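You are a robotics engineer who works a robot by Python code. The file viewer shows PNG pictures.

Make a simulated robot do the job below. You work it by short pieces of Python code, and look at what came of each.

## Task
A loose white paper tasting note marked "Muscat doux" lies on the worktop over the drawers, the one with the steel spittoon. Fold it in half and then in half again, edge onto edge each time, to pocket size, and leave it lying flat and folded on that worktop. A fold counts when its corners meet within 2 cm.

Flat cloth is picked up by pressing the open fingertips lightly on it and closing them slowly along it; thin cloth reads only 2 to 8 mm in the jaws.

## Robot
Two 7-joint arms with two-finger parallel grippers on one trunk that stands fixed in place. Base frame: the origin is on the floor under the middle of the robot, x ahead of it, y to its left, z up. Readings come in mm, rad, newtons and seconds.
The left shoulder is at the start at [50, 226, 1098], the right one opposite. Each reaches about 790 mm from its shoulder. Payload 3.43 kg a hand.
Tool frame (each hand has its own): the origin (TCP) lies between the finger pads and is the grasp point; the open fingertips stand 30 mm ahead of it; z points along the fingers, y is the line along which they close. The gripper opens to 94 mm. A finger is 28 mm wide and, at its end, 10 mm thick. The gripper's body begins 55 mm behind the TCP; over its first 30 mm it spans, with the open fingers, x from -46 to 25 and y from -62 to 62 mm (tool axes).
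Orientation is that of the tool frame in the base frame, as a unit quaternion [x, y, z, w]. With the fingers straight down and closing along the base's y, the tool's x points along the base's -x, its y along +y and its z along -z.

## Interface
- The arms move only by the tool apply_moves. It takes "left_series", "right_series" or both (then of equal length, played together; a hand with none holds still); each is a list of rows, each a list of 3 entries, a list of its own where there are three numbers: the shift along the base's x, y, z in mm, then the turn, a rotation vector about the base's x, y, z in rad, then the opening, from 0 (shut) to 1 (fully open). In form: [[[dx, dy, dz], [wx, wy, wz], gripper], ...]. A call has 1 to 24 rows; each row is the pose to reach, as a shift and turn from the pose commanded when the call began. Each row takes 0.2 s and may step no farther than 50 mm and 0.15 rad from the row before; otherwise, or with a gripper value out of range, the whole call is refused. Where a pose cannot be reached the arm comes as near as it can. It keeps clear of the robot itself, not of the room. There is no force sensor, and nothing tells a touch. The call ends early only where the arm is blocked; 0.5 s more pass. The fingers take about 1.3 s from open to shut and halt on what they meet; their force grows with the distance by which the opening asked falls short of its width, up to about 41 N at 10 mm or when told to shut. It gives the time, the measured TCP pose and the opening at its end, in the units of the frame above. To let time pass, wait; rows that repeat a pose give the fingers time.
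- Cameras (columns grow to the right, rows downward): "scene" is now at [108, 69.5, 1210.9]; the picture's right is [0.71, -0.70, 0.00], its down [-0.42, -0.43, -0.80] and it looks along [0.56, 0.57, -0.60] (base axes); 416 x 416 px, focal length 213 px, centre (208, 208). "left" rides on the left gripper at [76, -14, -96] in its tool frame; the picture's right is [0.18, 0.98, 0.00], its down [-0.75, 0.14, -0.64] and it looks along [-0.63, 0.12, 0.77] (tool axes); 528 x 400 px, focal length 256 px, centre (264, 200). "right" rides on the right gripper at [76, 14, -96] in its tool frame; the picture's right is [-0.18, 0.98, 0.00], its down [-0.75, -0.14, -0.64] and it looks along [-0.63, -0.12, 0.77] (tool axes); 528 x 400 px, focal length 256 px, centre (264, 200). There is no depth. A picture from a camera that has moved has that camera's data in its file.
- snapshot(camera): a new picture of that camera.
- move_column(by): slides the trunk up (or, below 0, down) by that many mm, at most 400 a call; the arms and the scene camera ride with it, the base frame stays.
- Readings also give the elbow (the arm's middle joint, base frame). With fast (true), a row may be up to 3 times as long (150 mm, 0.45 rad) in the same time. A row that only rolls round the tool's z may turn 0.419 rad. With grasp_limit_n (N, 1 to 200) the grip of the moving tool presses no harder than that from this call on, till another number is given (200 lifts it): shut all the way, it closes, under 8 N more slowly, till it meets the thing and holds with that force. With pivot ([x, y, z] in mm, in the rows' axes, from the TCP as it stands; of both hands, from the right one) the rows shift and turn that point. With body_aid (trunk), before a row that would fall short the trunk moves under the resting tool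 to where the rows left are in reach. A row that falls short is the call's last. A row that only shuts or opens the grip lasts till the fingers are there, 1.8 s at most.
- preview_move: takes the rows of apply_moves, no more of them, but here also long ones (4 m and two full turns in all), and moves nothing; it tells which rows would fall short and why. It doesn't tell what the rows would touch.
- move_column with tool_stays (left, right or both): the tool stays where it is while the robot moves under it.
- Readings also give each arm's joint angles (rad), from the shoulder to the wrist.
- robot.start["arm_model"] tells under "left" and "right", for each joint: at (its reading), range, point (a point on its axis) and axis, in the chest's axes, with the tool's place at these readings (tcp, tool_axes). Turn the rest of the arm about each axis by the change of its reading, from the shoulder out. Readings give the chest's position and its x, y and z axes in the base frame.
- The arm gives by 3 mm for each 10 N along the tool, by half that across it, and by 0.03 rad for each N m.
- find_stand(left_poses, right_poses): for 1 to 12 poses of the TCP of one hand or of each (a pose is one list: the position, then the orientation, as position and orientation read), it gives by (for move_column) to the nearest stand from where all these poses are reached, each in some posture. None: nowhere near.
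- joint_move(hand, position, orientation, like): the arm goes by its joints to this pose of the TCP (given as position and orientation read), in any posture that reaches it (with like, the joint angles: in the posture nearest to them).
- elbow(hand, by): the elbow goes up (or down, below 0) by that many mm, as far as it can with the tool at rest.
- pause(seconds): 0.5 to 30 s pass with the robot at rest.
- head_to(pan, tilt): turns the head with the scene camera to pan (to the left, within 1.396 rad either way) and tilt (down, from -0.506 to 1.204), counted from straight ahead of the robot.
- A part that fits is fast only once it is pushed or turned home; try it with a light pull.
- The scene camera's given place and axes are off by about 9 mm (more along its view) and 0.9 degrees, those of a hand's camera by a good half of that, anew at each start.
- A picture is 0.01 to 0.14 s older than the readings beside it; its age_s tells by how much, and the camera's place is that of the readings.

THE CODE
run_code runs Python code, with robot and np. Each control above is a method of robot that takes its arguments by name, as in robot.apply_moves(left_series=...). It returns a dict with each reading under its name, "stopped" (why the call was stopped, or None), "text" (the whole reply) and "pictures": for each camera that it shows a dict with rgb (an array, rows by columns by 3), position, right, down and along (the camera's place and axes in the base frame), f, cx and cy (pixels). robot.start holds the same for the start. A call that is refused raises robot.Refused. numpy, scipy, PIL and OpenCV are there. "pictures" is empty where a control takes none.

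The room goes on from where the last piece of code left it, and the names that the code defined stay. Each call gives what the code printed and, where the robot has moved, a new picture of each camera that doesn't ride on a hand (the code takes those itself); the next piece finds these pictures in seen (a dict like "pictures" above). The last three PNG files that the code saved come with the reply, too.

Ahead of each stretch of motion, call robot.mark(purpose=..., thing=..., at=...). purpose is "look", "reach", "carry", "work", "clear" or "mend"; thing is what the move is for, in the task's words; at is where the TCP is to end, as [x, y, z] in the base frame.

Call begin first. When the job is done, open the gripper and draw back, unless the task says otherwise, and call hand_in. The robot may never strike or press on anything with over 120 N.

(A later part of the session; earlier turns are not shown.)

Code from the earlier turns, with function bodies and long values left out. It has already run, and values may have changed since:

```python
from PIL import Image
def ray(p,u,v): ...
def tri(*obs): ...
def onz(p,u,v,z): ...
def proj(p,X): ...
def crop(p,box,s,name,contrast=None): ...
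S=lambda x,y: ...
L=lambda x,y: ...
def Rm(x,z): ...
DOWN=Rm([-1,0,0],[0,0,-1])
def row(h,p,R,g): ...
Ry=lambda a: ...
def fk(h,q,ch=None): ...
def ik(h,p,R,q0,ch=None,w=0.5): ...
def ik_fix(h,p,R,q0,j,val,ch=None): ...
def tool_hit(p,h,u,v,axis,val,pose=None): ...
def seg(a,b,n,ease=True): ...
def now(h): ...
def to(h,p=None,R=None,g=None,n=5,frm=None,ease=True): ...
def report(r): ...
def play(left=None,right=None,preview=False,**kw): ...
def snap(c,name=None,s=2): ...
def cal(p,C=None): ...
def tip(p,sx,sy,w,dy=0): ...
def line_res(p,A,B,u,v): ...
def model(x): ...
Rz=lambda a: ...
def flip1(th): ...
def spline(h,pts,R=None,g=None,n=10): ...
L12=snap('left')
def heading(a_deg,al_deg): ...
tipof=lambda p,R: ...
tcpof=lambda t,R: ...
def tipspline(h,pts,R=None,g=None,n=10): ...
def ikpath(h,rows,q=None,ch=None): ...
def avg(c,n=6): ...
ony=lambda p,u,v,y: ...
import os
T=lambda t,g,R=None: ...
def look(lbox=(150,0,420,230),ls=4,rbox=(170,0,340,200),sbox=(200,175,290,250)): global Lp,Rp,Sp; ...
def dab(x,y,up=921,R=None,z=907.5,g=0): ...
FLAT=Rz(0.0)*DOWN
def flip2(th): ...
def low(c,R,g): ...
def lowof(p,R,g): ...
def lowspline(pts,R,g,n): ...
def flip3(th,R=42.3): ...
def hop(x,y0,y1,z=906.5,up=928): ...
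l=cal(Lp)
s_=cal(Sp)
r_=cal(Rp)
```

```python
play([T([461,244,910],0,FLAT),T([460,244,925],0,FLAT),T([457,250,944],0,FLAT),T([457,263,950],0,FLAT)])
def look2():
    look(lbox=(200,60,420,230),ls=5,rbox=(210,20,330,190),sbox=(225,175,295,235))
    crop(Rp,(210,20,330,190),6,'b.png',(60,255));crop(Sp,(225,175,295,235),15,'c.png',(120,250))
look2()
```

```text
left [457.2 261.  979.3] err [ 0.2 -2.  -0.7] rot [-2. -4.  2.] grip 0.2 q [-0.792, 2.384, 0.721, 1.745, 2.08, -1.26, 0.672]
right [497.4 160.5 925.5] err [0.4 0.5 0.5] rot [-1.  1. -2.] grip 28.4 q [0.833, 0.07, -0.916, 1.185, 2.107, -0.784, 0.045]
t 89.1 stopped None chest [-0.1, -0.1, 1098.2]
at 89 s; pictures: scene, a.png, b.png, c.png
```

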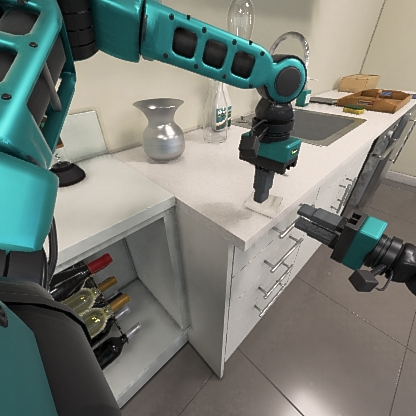

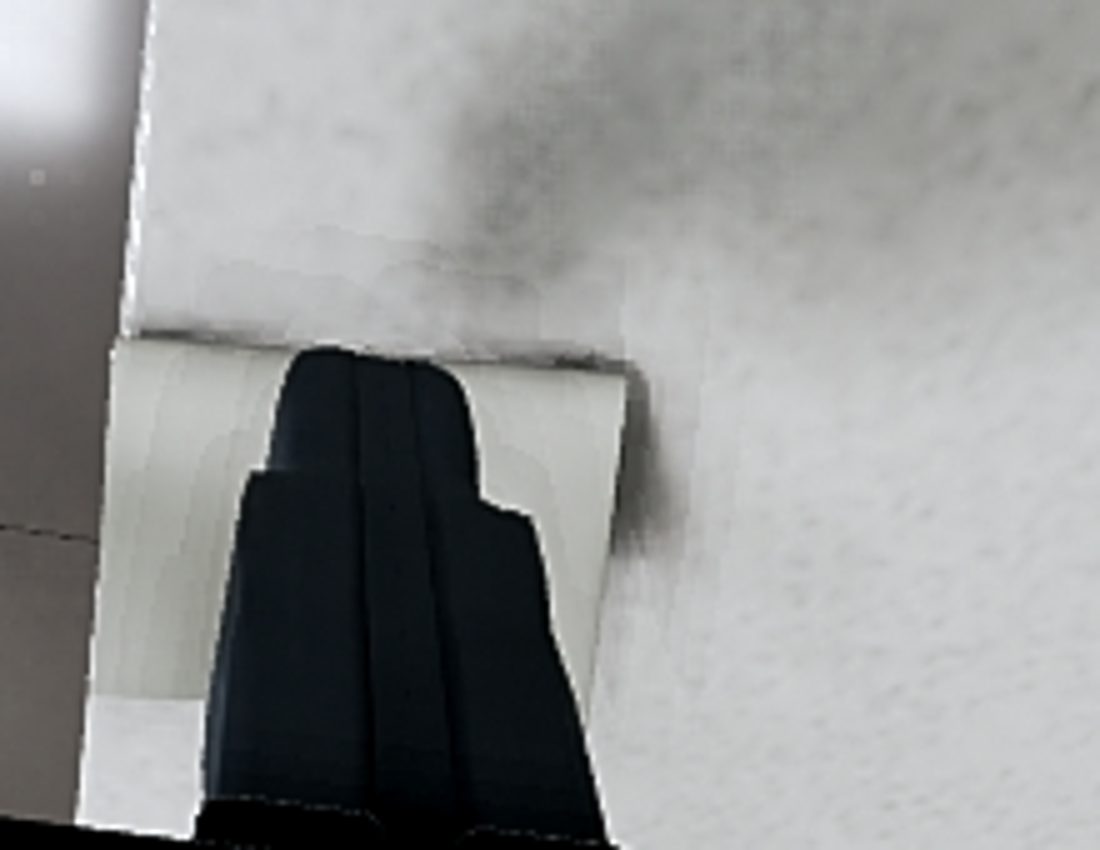

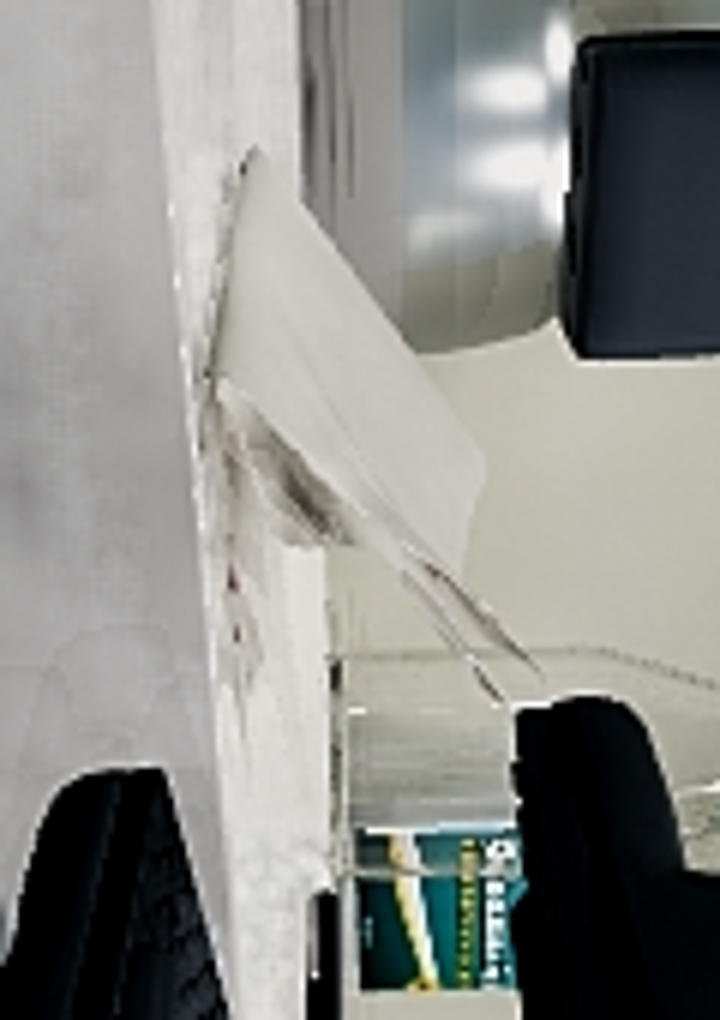

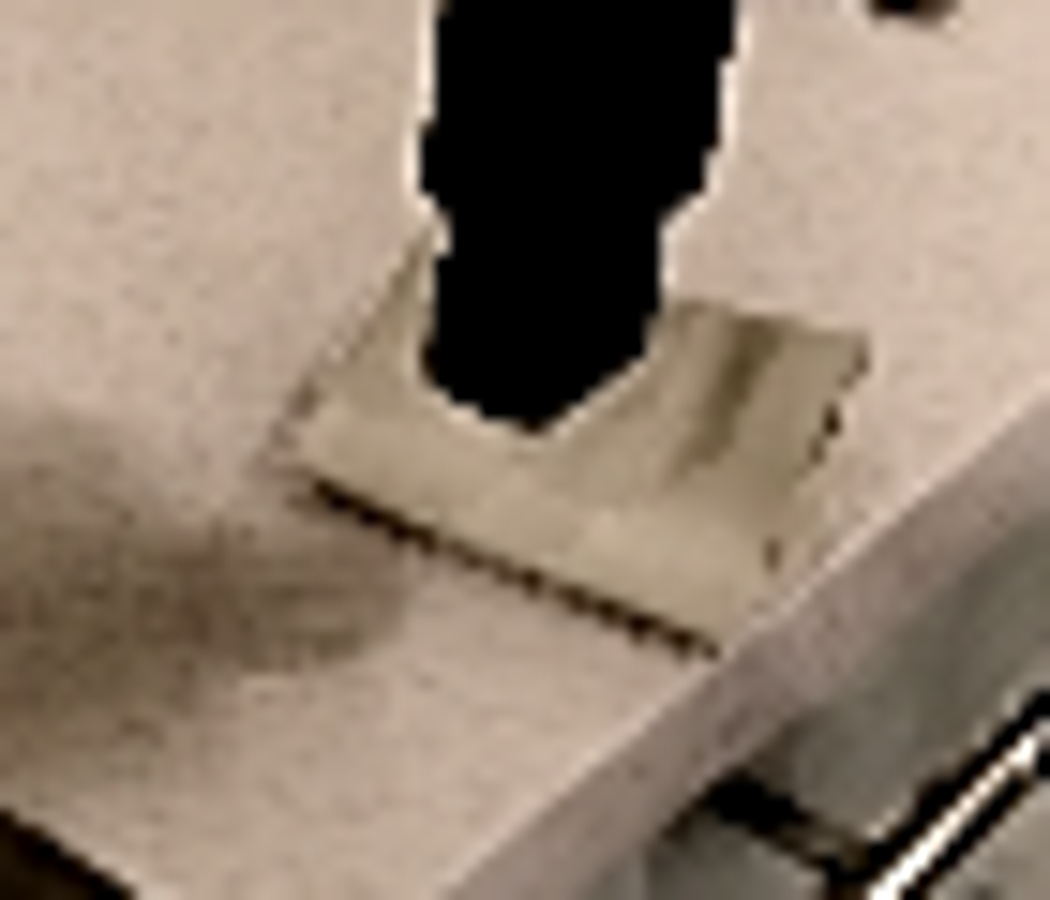

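```python
l=cal(Lp);s_=cal(Sp);r_=cal(Rp)
Ff=tri((l,200+627/5,60+375/5),(r_,210+255/6,20+147/6))[0];Fn=tri((l,200+115/5,60+340/5),(r_,210+215/6,20+380/6))[0]
print(Ff,Fn,'top front',tri((s_,225+866/15,175+338/15),(r_,210+543/6,20+680/6),(l,200+90/5,60+694/5)))
fx=lambda y:Fn[0]+(Ff[0]-Fn[0])*(y-Fn[1])/(Ff[1]-Fn[1])
RD=Rz(np.arctan2(Fn[0]-Ff[0],Ff[1]-Fn[1]))*Ry(0.012)*DOWN
def hard(y,x=None,hold=4,z=897):
    x=fx(y)-3 if x is None else x
    return [T([x,y,927],0,RD),T([x,y,914],0,RD),T([x,y,904],0,RD)]+[T([x,y,z],0,RD)]*hold+[T([x,y,910],0,RD),T([x,y,926],0,RD)]
play([T([fx(262)-3,262,938],0,RD)]+hard(262))
play(hard(280)+hard(298)+[T([fx(298)-6,292,942],0,RD),T([fx(298)-8,285,950],0,RD)])
look2()
```

```text
[456.88 304.07 912.41] [465.68 230.16 910.74] top front (array([501.19, 235.01, 946.22]), [1.6, 1.0, 1.2])
left [460.  261.  955.3] err [ 0.75 -1.04 -0.7 ] rot [-1. -4. -0.] grip 0.2 q [-0.831, 2.405, 0.686, 1.744, 2.075, -1.201, 0.784]
right [497.2 160.5 925.9] err [0.2 0.5 0.9] rot [ 0. -0.  0.] grip 28.4 q [0.834, 0.07, -0.916, 1.187, 2.107, -0.784, 0.047]
t 91.5 stopped None chest [-0.3, -0.2, 1097.9]
left [450.6 284.1 978.6] err [ 0.64 -0.94 -1.4 ] rot [-1. -2. -0.] grip 0.2 q [-0.761, 2.332, 0.682, 1.756, 2.072, -1.279, 0.74]
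right [497.5 160.6 925.6] err [0.5 0.6 0.6] rot [-1.  1. -2.] grip 28.4 q [0.833, 0.07, -0.916, 1.187, 2.105, -0.784, 0.047]
t 95.9 stopped None chest [-0.0, 0.1, 1098.1]
at 96 s; pictures: scene, a.png, b.png, c.png
```

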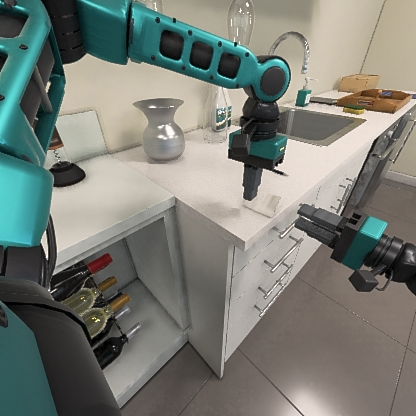

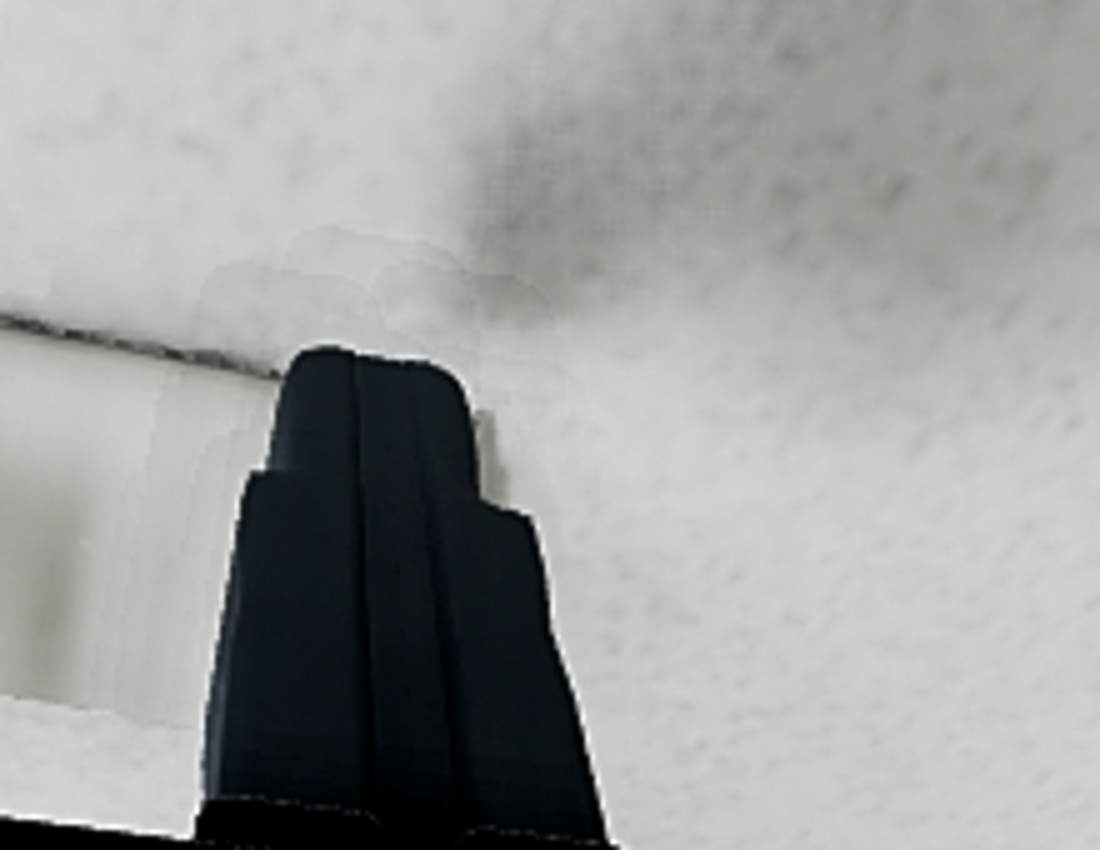

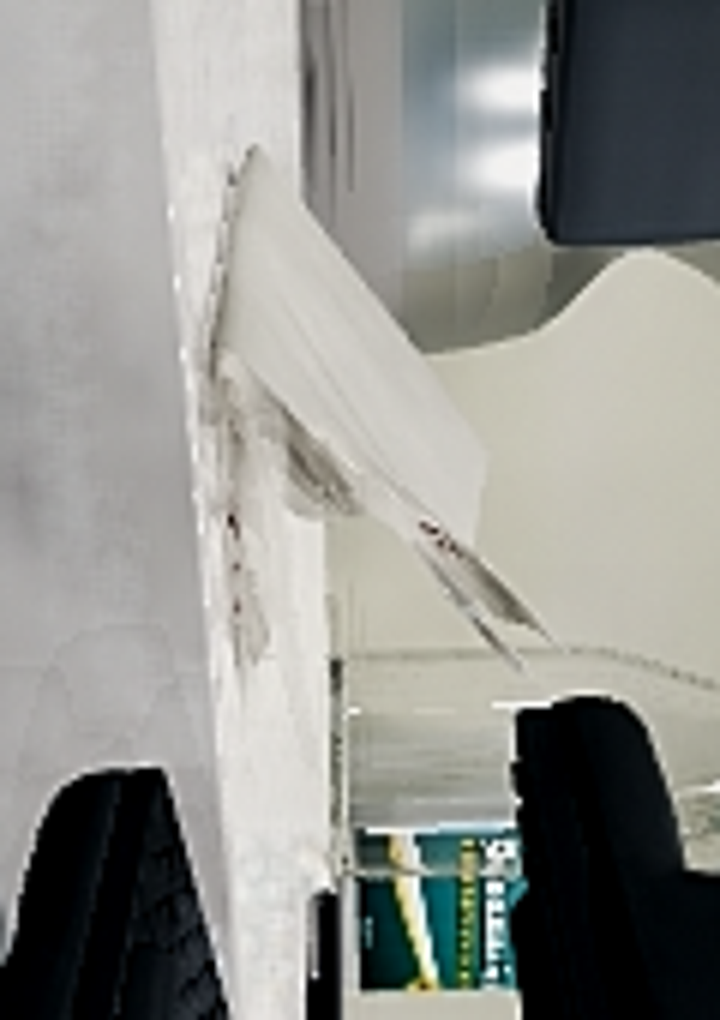

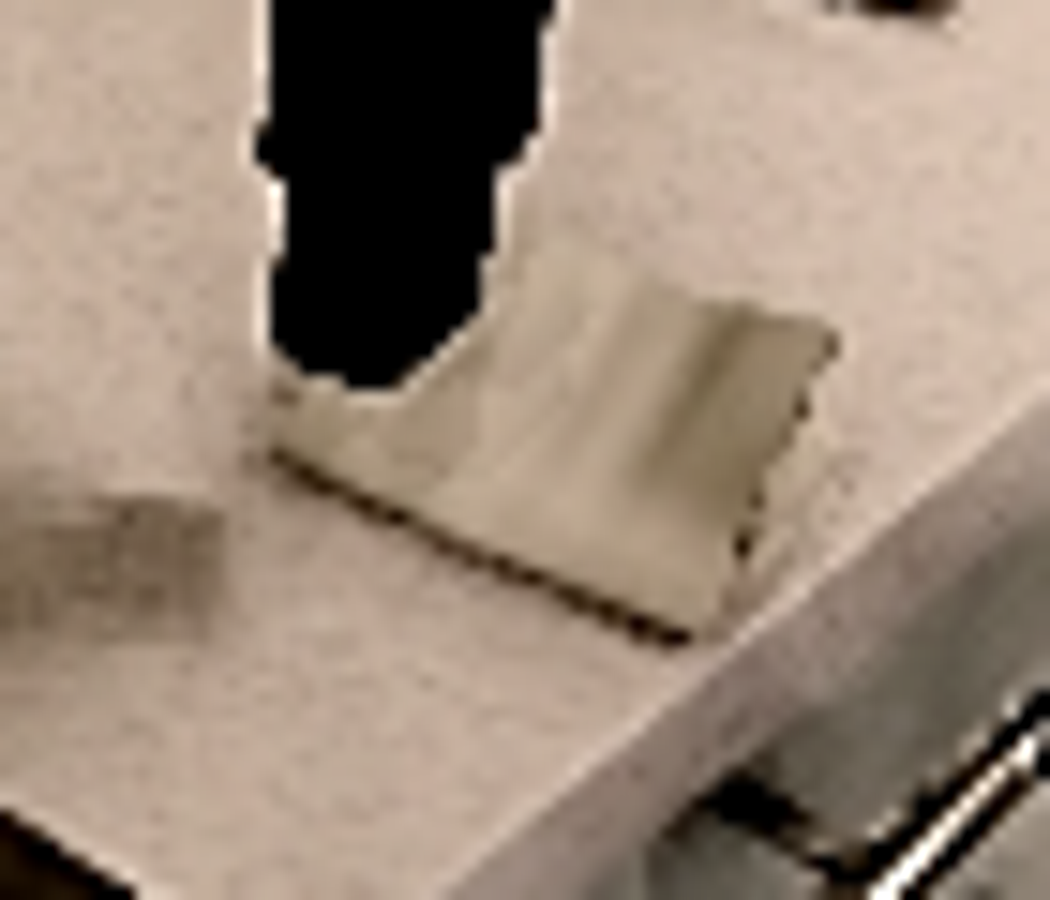

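```python
Rp=avg('right',16);Sp=avg('scene',12);Lp=avg('left',6)
for f in('left.png','right.png','scene.png'): os.remove(f)
crop(Rp,(235,35,315,145),10,'a.png',(140,255))
l=cal(Lp);s_=cal(Sp);r_=cal(Rp);print(r_['position'])
for nm,X in {'spine front':[463,233,911],'spine far':[456,305,911],'bottom far':[508,311,911],'bottom front':[516,238,911],'bottom far mid':[480,308,911]}.items(): print(nm,(proj(r_,X)-[235,35])*10)
Image.fromarray(Lp['rgb'].astype(np.uint8)).resize((1056,800),Image.LANCZOS).save('b.png')
# finger geometry from the earlier top view of the right fingers
l12=cal(L12)
for nm,u,v,z in[('tip',515,66,935),('tip',500,176,935),('step',408,52,939),('step',407,162,939),('mount',243,12,940),('mount',248,136,940),('body',205,60,945)]: print(nm,onz(l12,u/2,v/2,z))
```

```text
[423.42  68.86 924.7 ]
spine front [ 98.47 395.76]
spine far [149.04  60.42]
bottom far [190.32 694.66]
bottom front [ 161.2  1151.65]
bottom far mid [169.97 379.58]
tip [382.39 245.44 935.  ]
tip [412.06 245.36 935.  ]
step [383.75 216.59 939.  ]
step [411.68 217.05 939.  ]
mount [382.26 175.17 940.  ]
mount [412.   171.69 940.  ]
body [393.78 165.9  945.  ]
at 96 s; pictures: a.png, b.png
```

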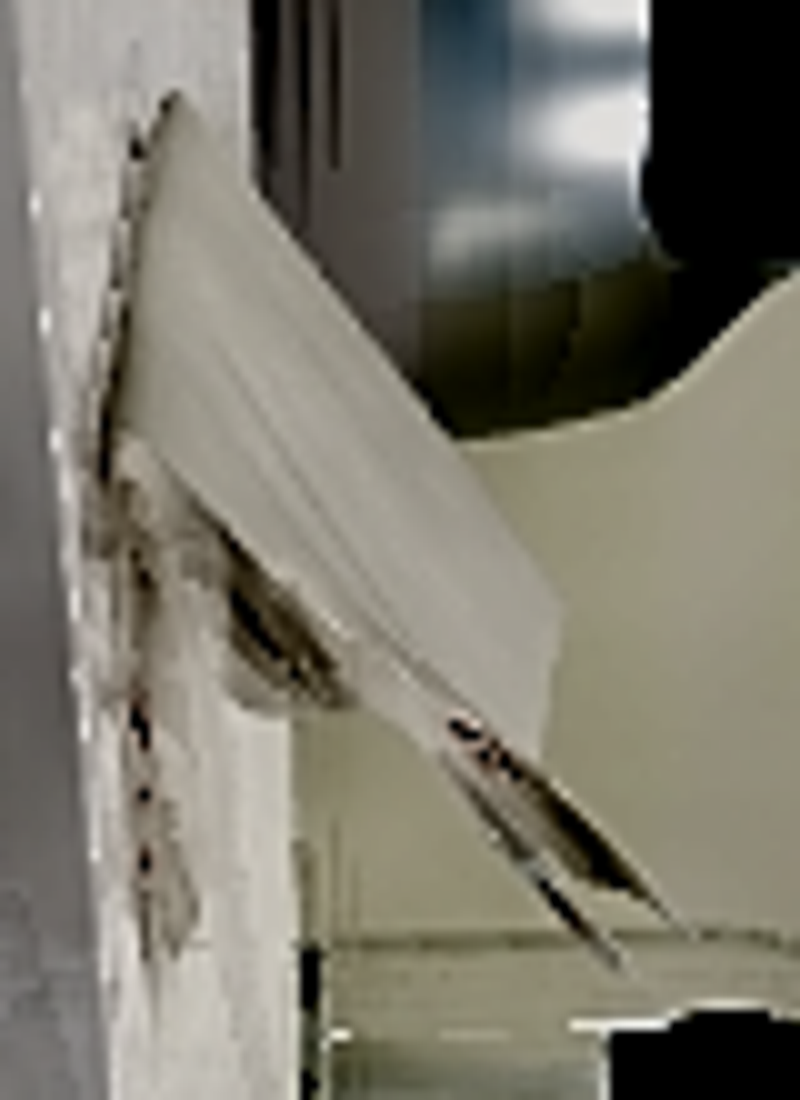

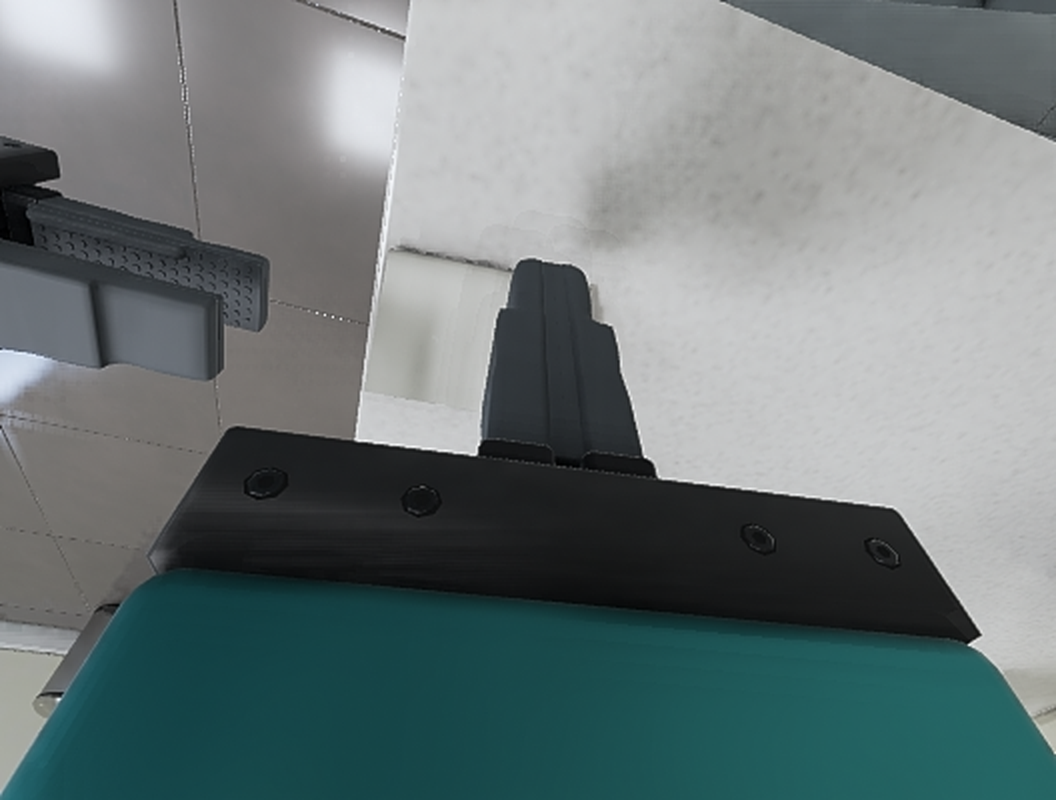

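```python
robot.mark(purpose='work',thing='tasting note',at=[489,262,940])
g4=0.08
Ls=tipspline('left',[[466,272,954],[477,264,946],[484,263,931],[488,263,918],[489,263,911]],RD,g4,n=8)+[T([489,263,903],g4,RD)]*2
play(Ls)
look2()
```

```text
left [491.5 260.4 941.6] err [ 2.14 -2.64  8.6 ] rot [-3. -6. -2.] grip 7.0 q [-0.935, 2.47, 0.716, 1.595, 2.093, -1.187, 0.719]
right [495.9 160.2 924.6] err [-1.1  0.2 -0.4] rot [ 0. -0.  0.] grip 28.4 q [0.831, 0.068, -0.916, 1.185, 2.107, -0.785, 0.044]
t 98.6 stopped None chest [-1.3, -0.8, 1099.2]
at 99 s; pictures: scene, a.png, b.png, c.png
```

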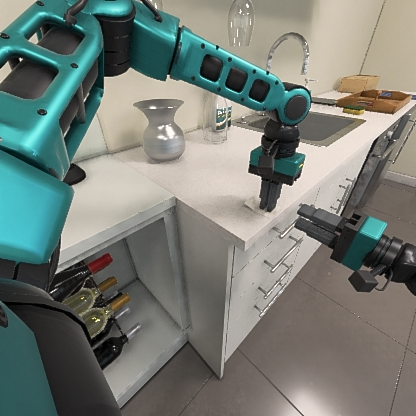

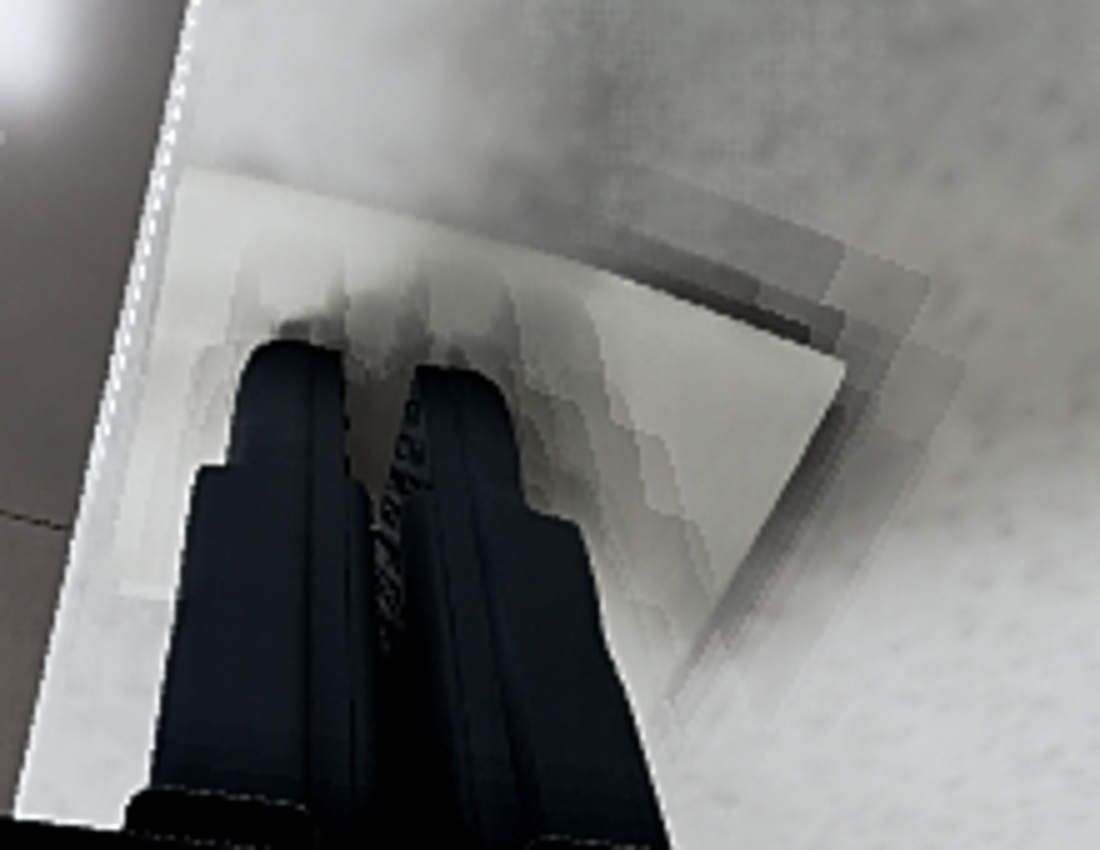

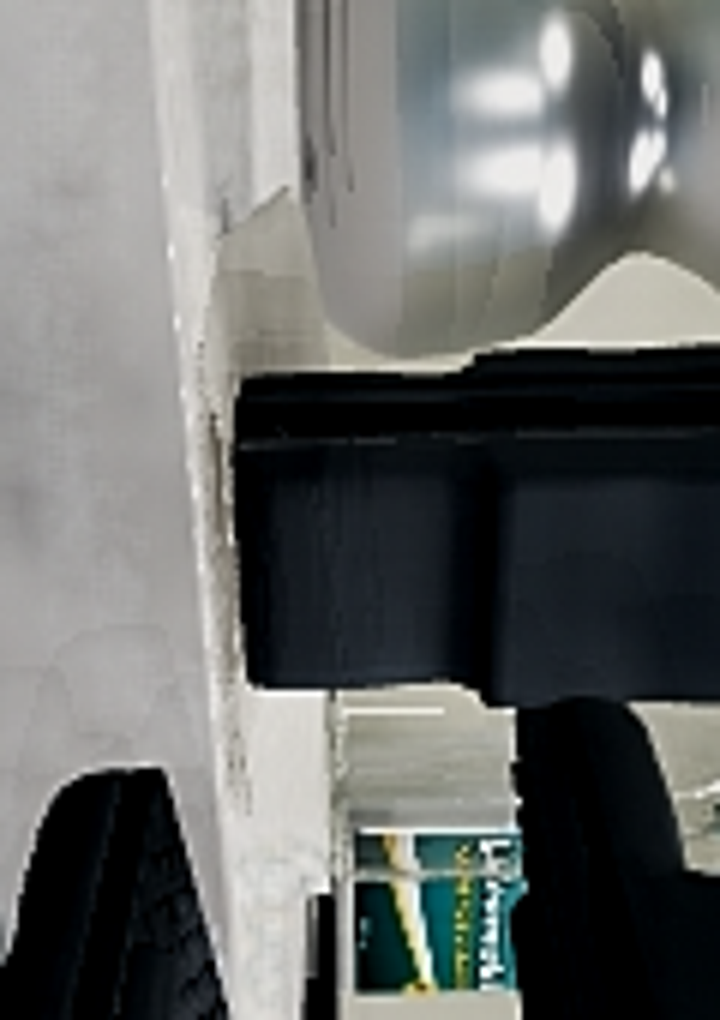

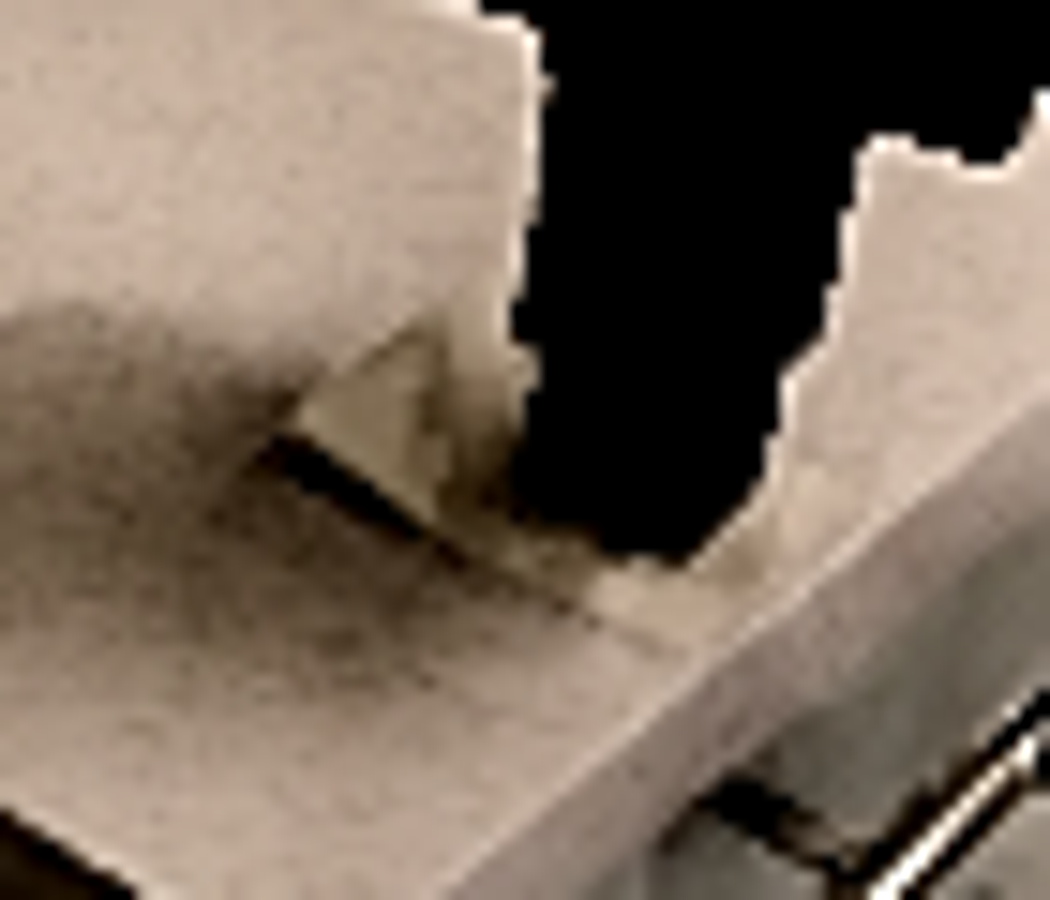

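```python
play([T([489,263,912],g4,RD),T([487,263,925],g4,RD),T([482,265,942],g4,RD),T([474,276,955],g4,RD),T([472,286,956],g4,RD)])
look2()
```

```text
left [473.3 286.2 984.2] err [ 0.94  0.16 -1.8 ] rot [ 1. -2. -2.] grip 7.6 q [-0.803, 2.381, 0.702, 1.646, 2.107, -1.297, 0.682]
right [498.5 160.2 924.1] err [ 1.5  0.2 -0.9] rot [-1.  1. -2.] grip 28.4 q [0.833, 0.068, -0.916, 1.185, 2.105, -0.785, 0.045]
t 100.1 stopped None chest [-0.5, -0.6, 1097.5]
at 100 s; pictures: scene, a.png, b.png, c.png
```

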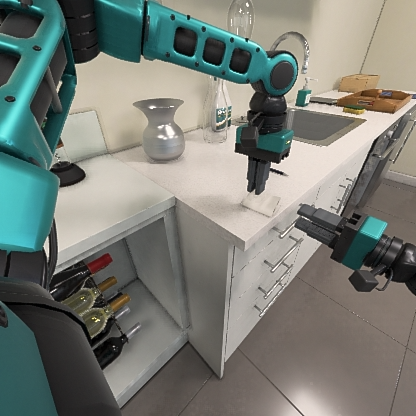

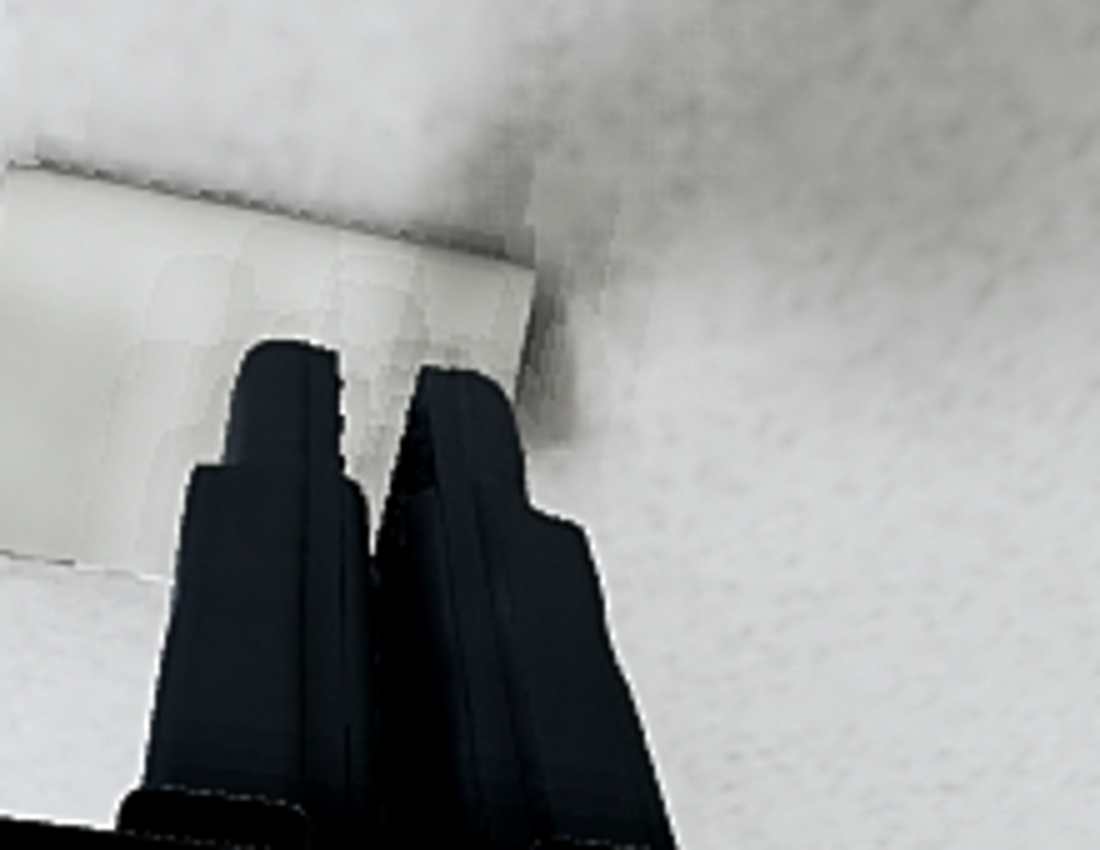

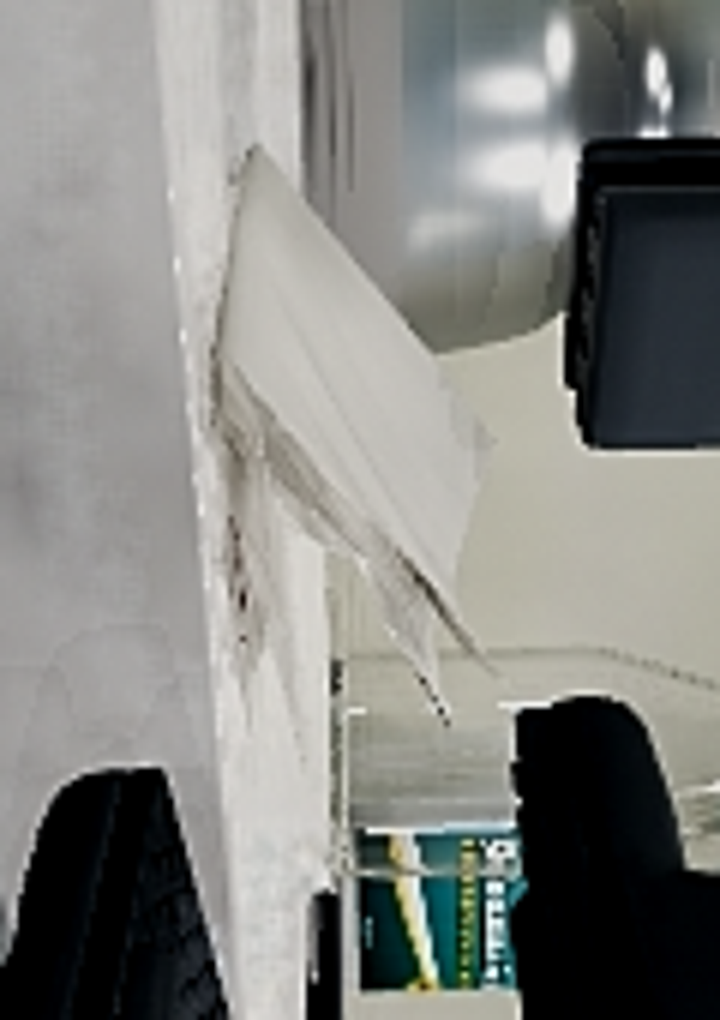

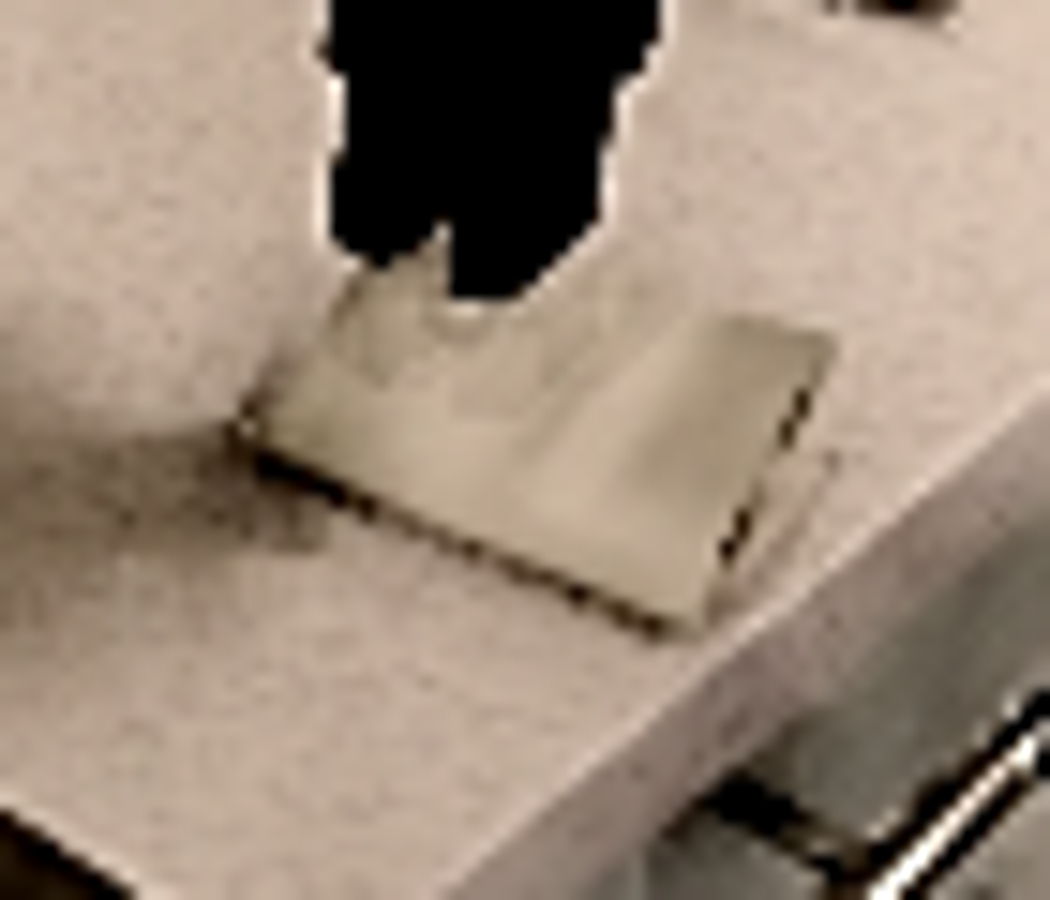

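```python
Ls=[T([471,297,944],0,RD),T([474,301,931],0,RD),T([477,302,918],0,RD),T([478,302,910],0,RD),T([478,302,901],0,RD),T([478,302,901],0,RD)]
play(Ls)
look2()
```

```text
left [479.5 300.3 942.3] err [ 1.14 -1.74 11.3 ] rot [ -1. -10.  -2.] grip 0.1 q [-0.892, 2.365, 0.667, 1.627, 2.054, -1.203, 0.654]
right [496.  160.7 925.4] err [-1.   0.7  0.4] rot [-2. -4.  1.] grip 28.4 q [0.831, 0.068, -0.916, 1.185, 2.107, -0.785, 0.044]
t 101.5 stopped None chest [-2.4, -0.5, 1098.6]
at 101 s; pictures: scene, a.png, b.png, c.png
```

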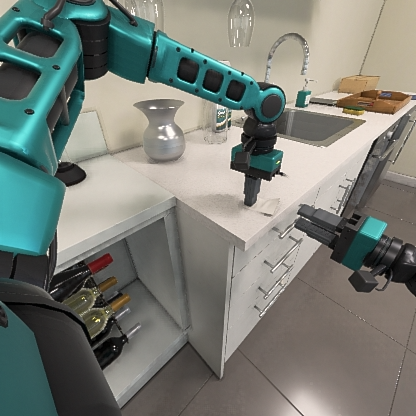

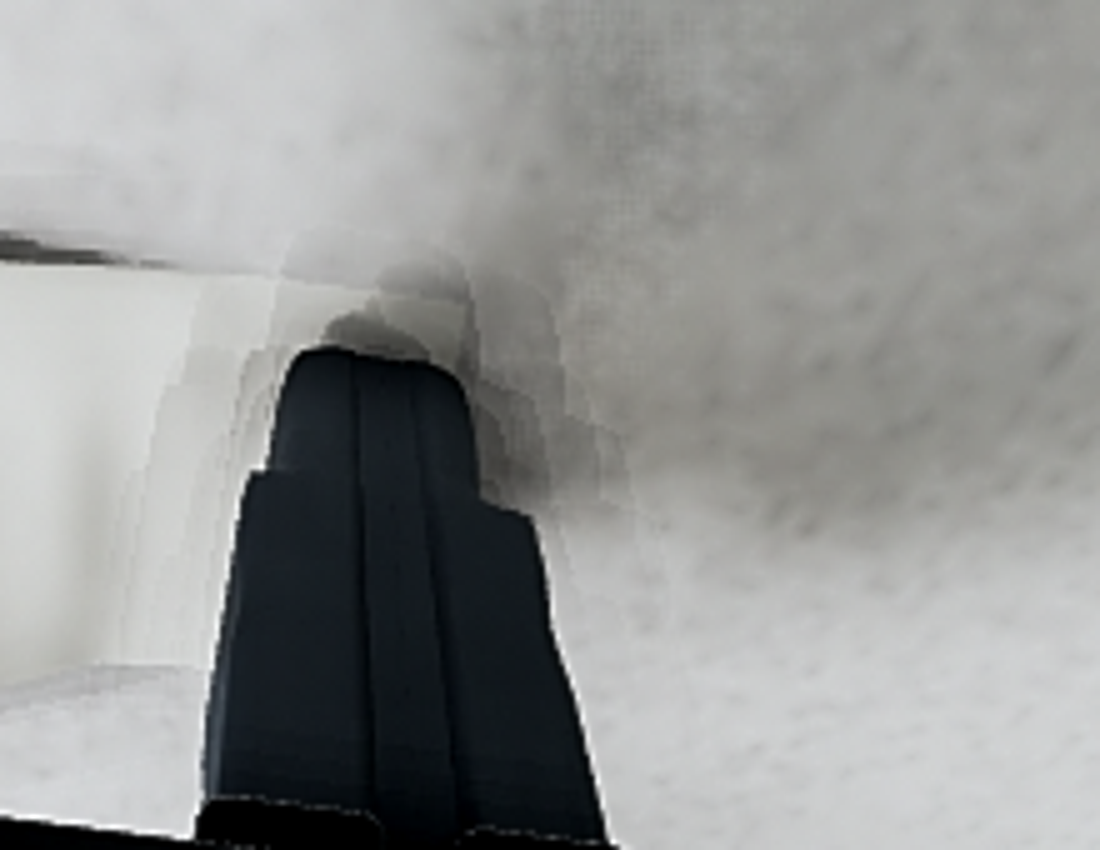

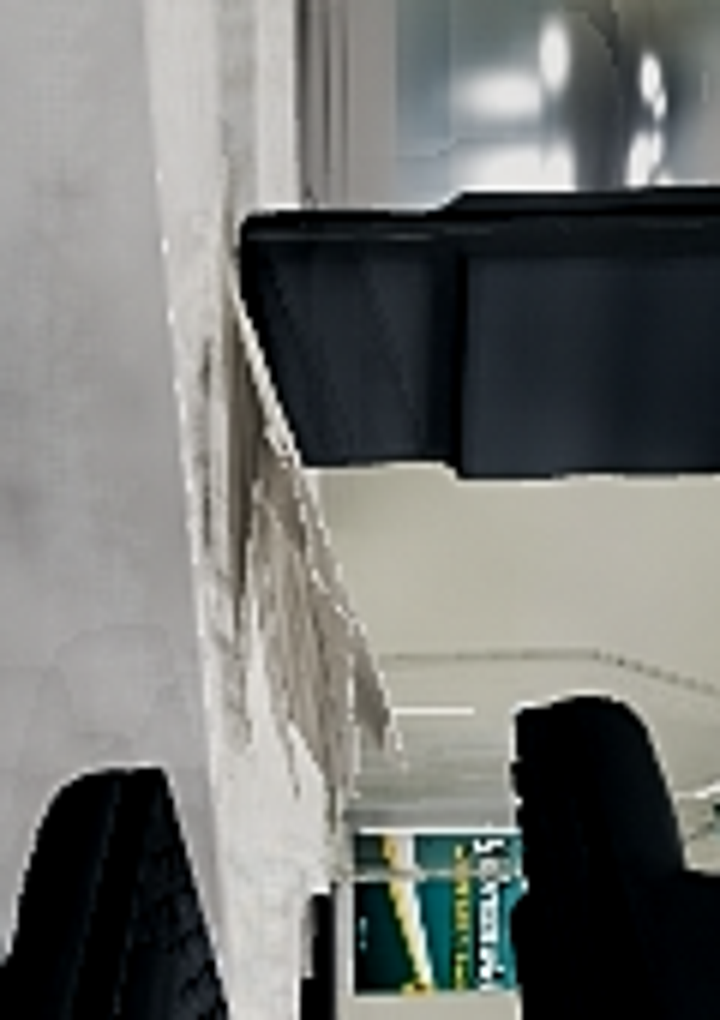

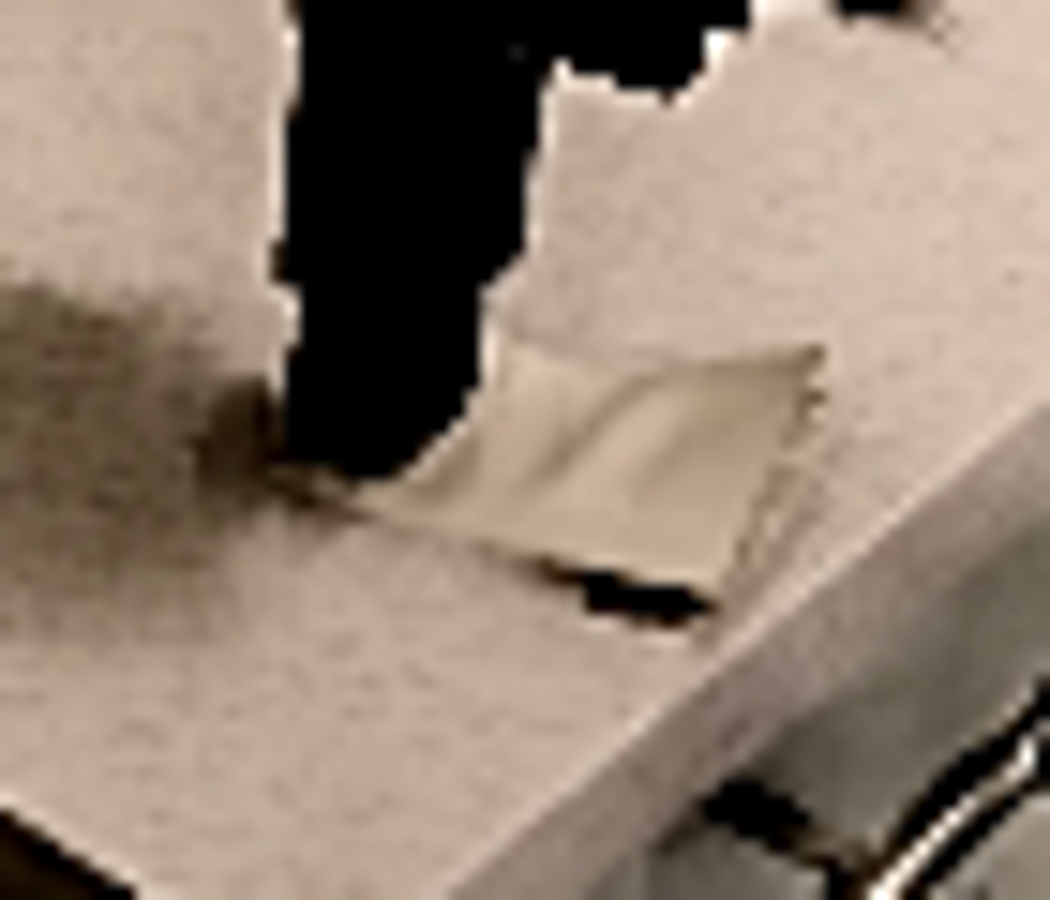

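```python
play([T([478,302,912],0,RD),T([477,303,926],0,RD),T([476,307,944],0,RD),T([484,312,960],0,RD),T([496,316,966],0,RD)])
look2();crop(Lp,(100,0,340,200),5,'a.png',(40,245))
```

```text
left [496.7 315.8 997. ] err [ 0.34 -0.24  1.  ] rot [-1. -0. -2.] grip 0.1 q [-0.829, 2.389, 0.703, 1.489, 2.133, -1.356, 0.555]
right [497.7 160.  925.1] err [0.7 0.  0.1] rot [-1.  0. -0.] grip 28.4 q [0.833, 0.068, -0.916, 1.185, 2.105, -0.784, 0.045]
t 102.9 stopped None chest [-0.5, -0.6, 1098.1]
at 103 s; pictures: scene, b.png, c.png, a.png
```

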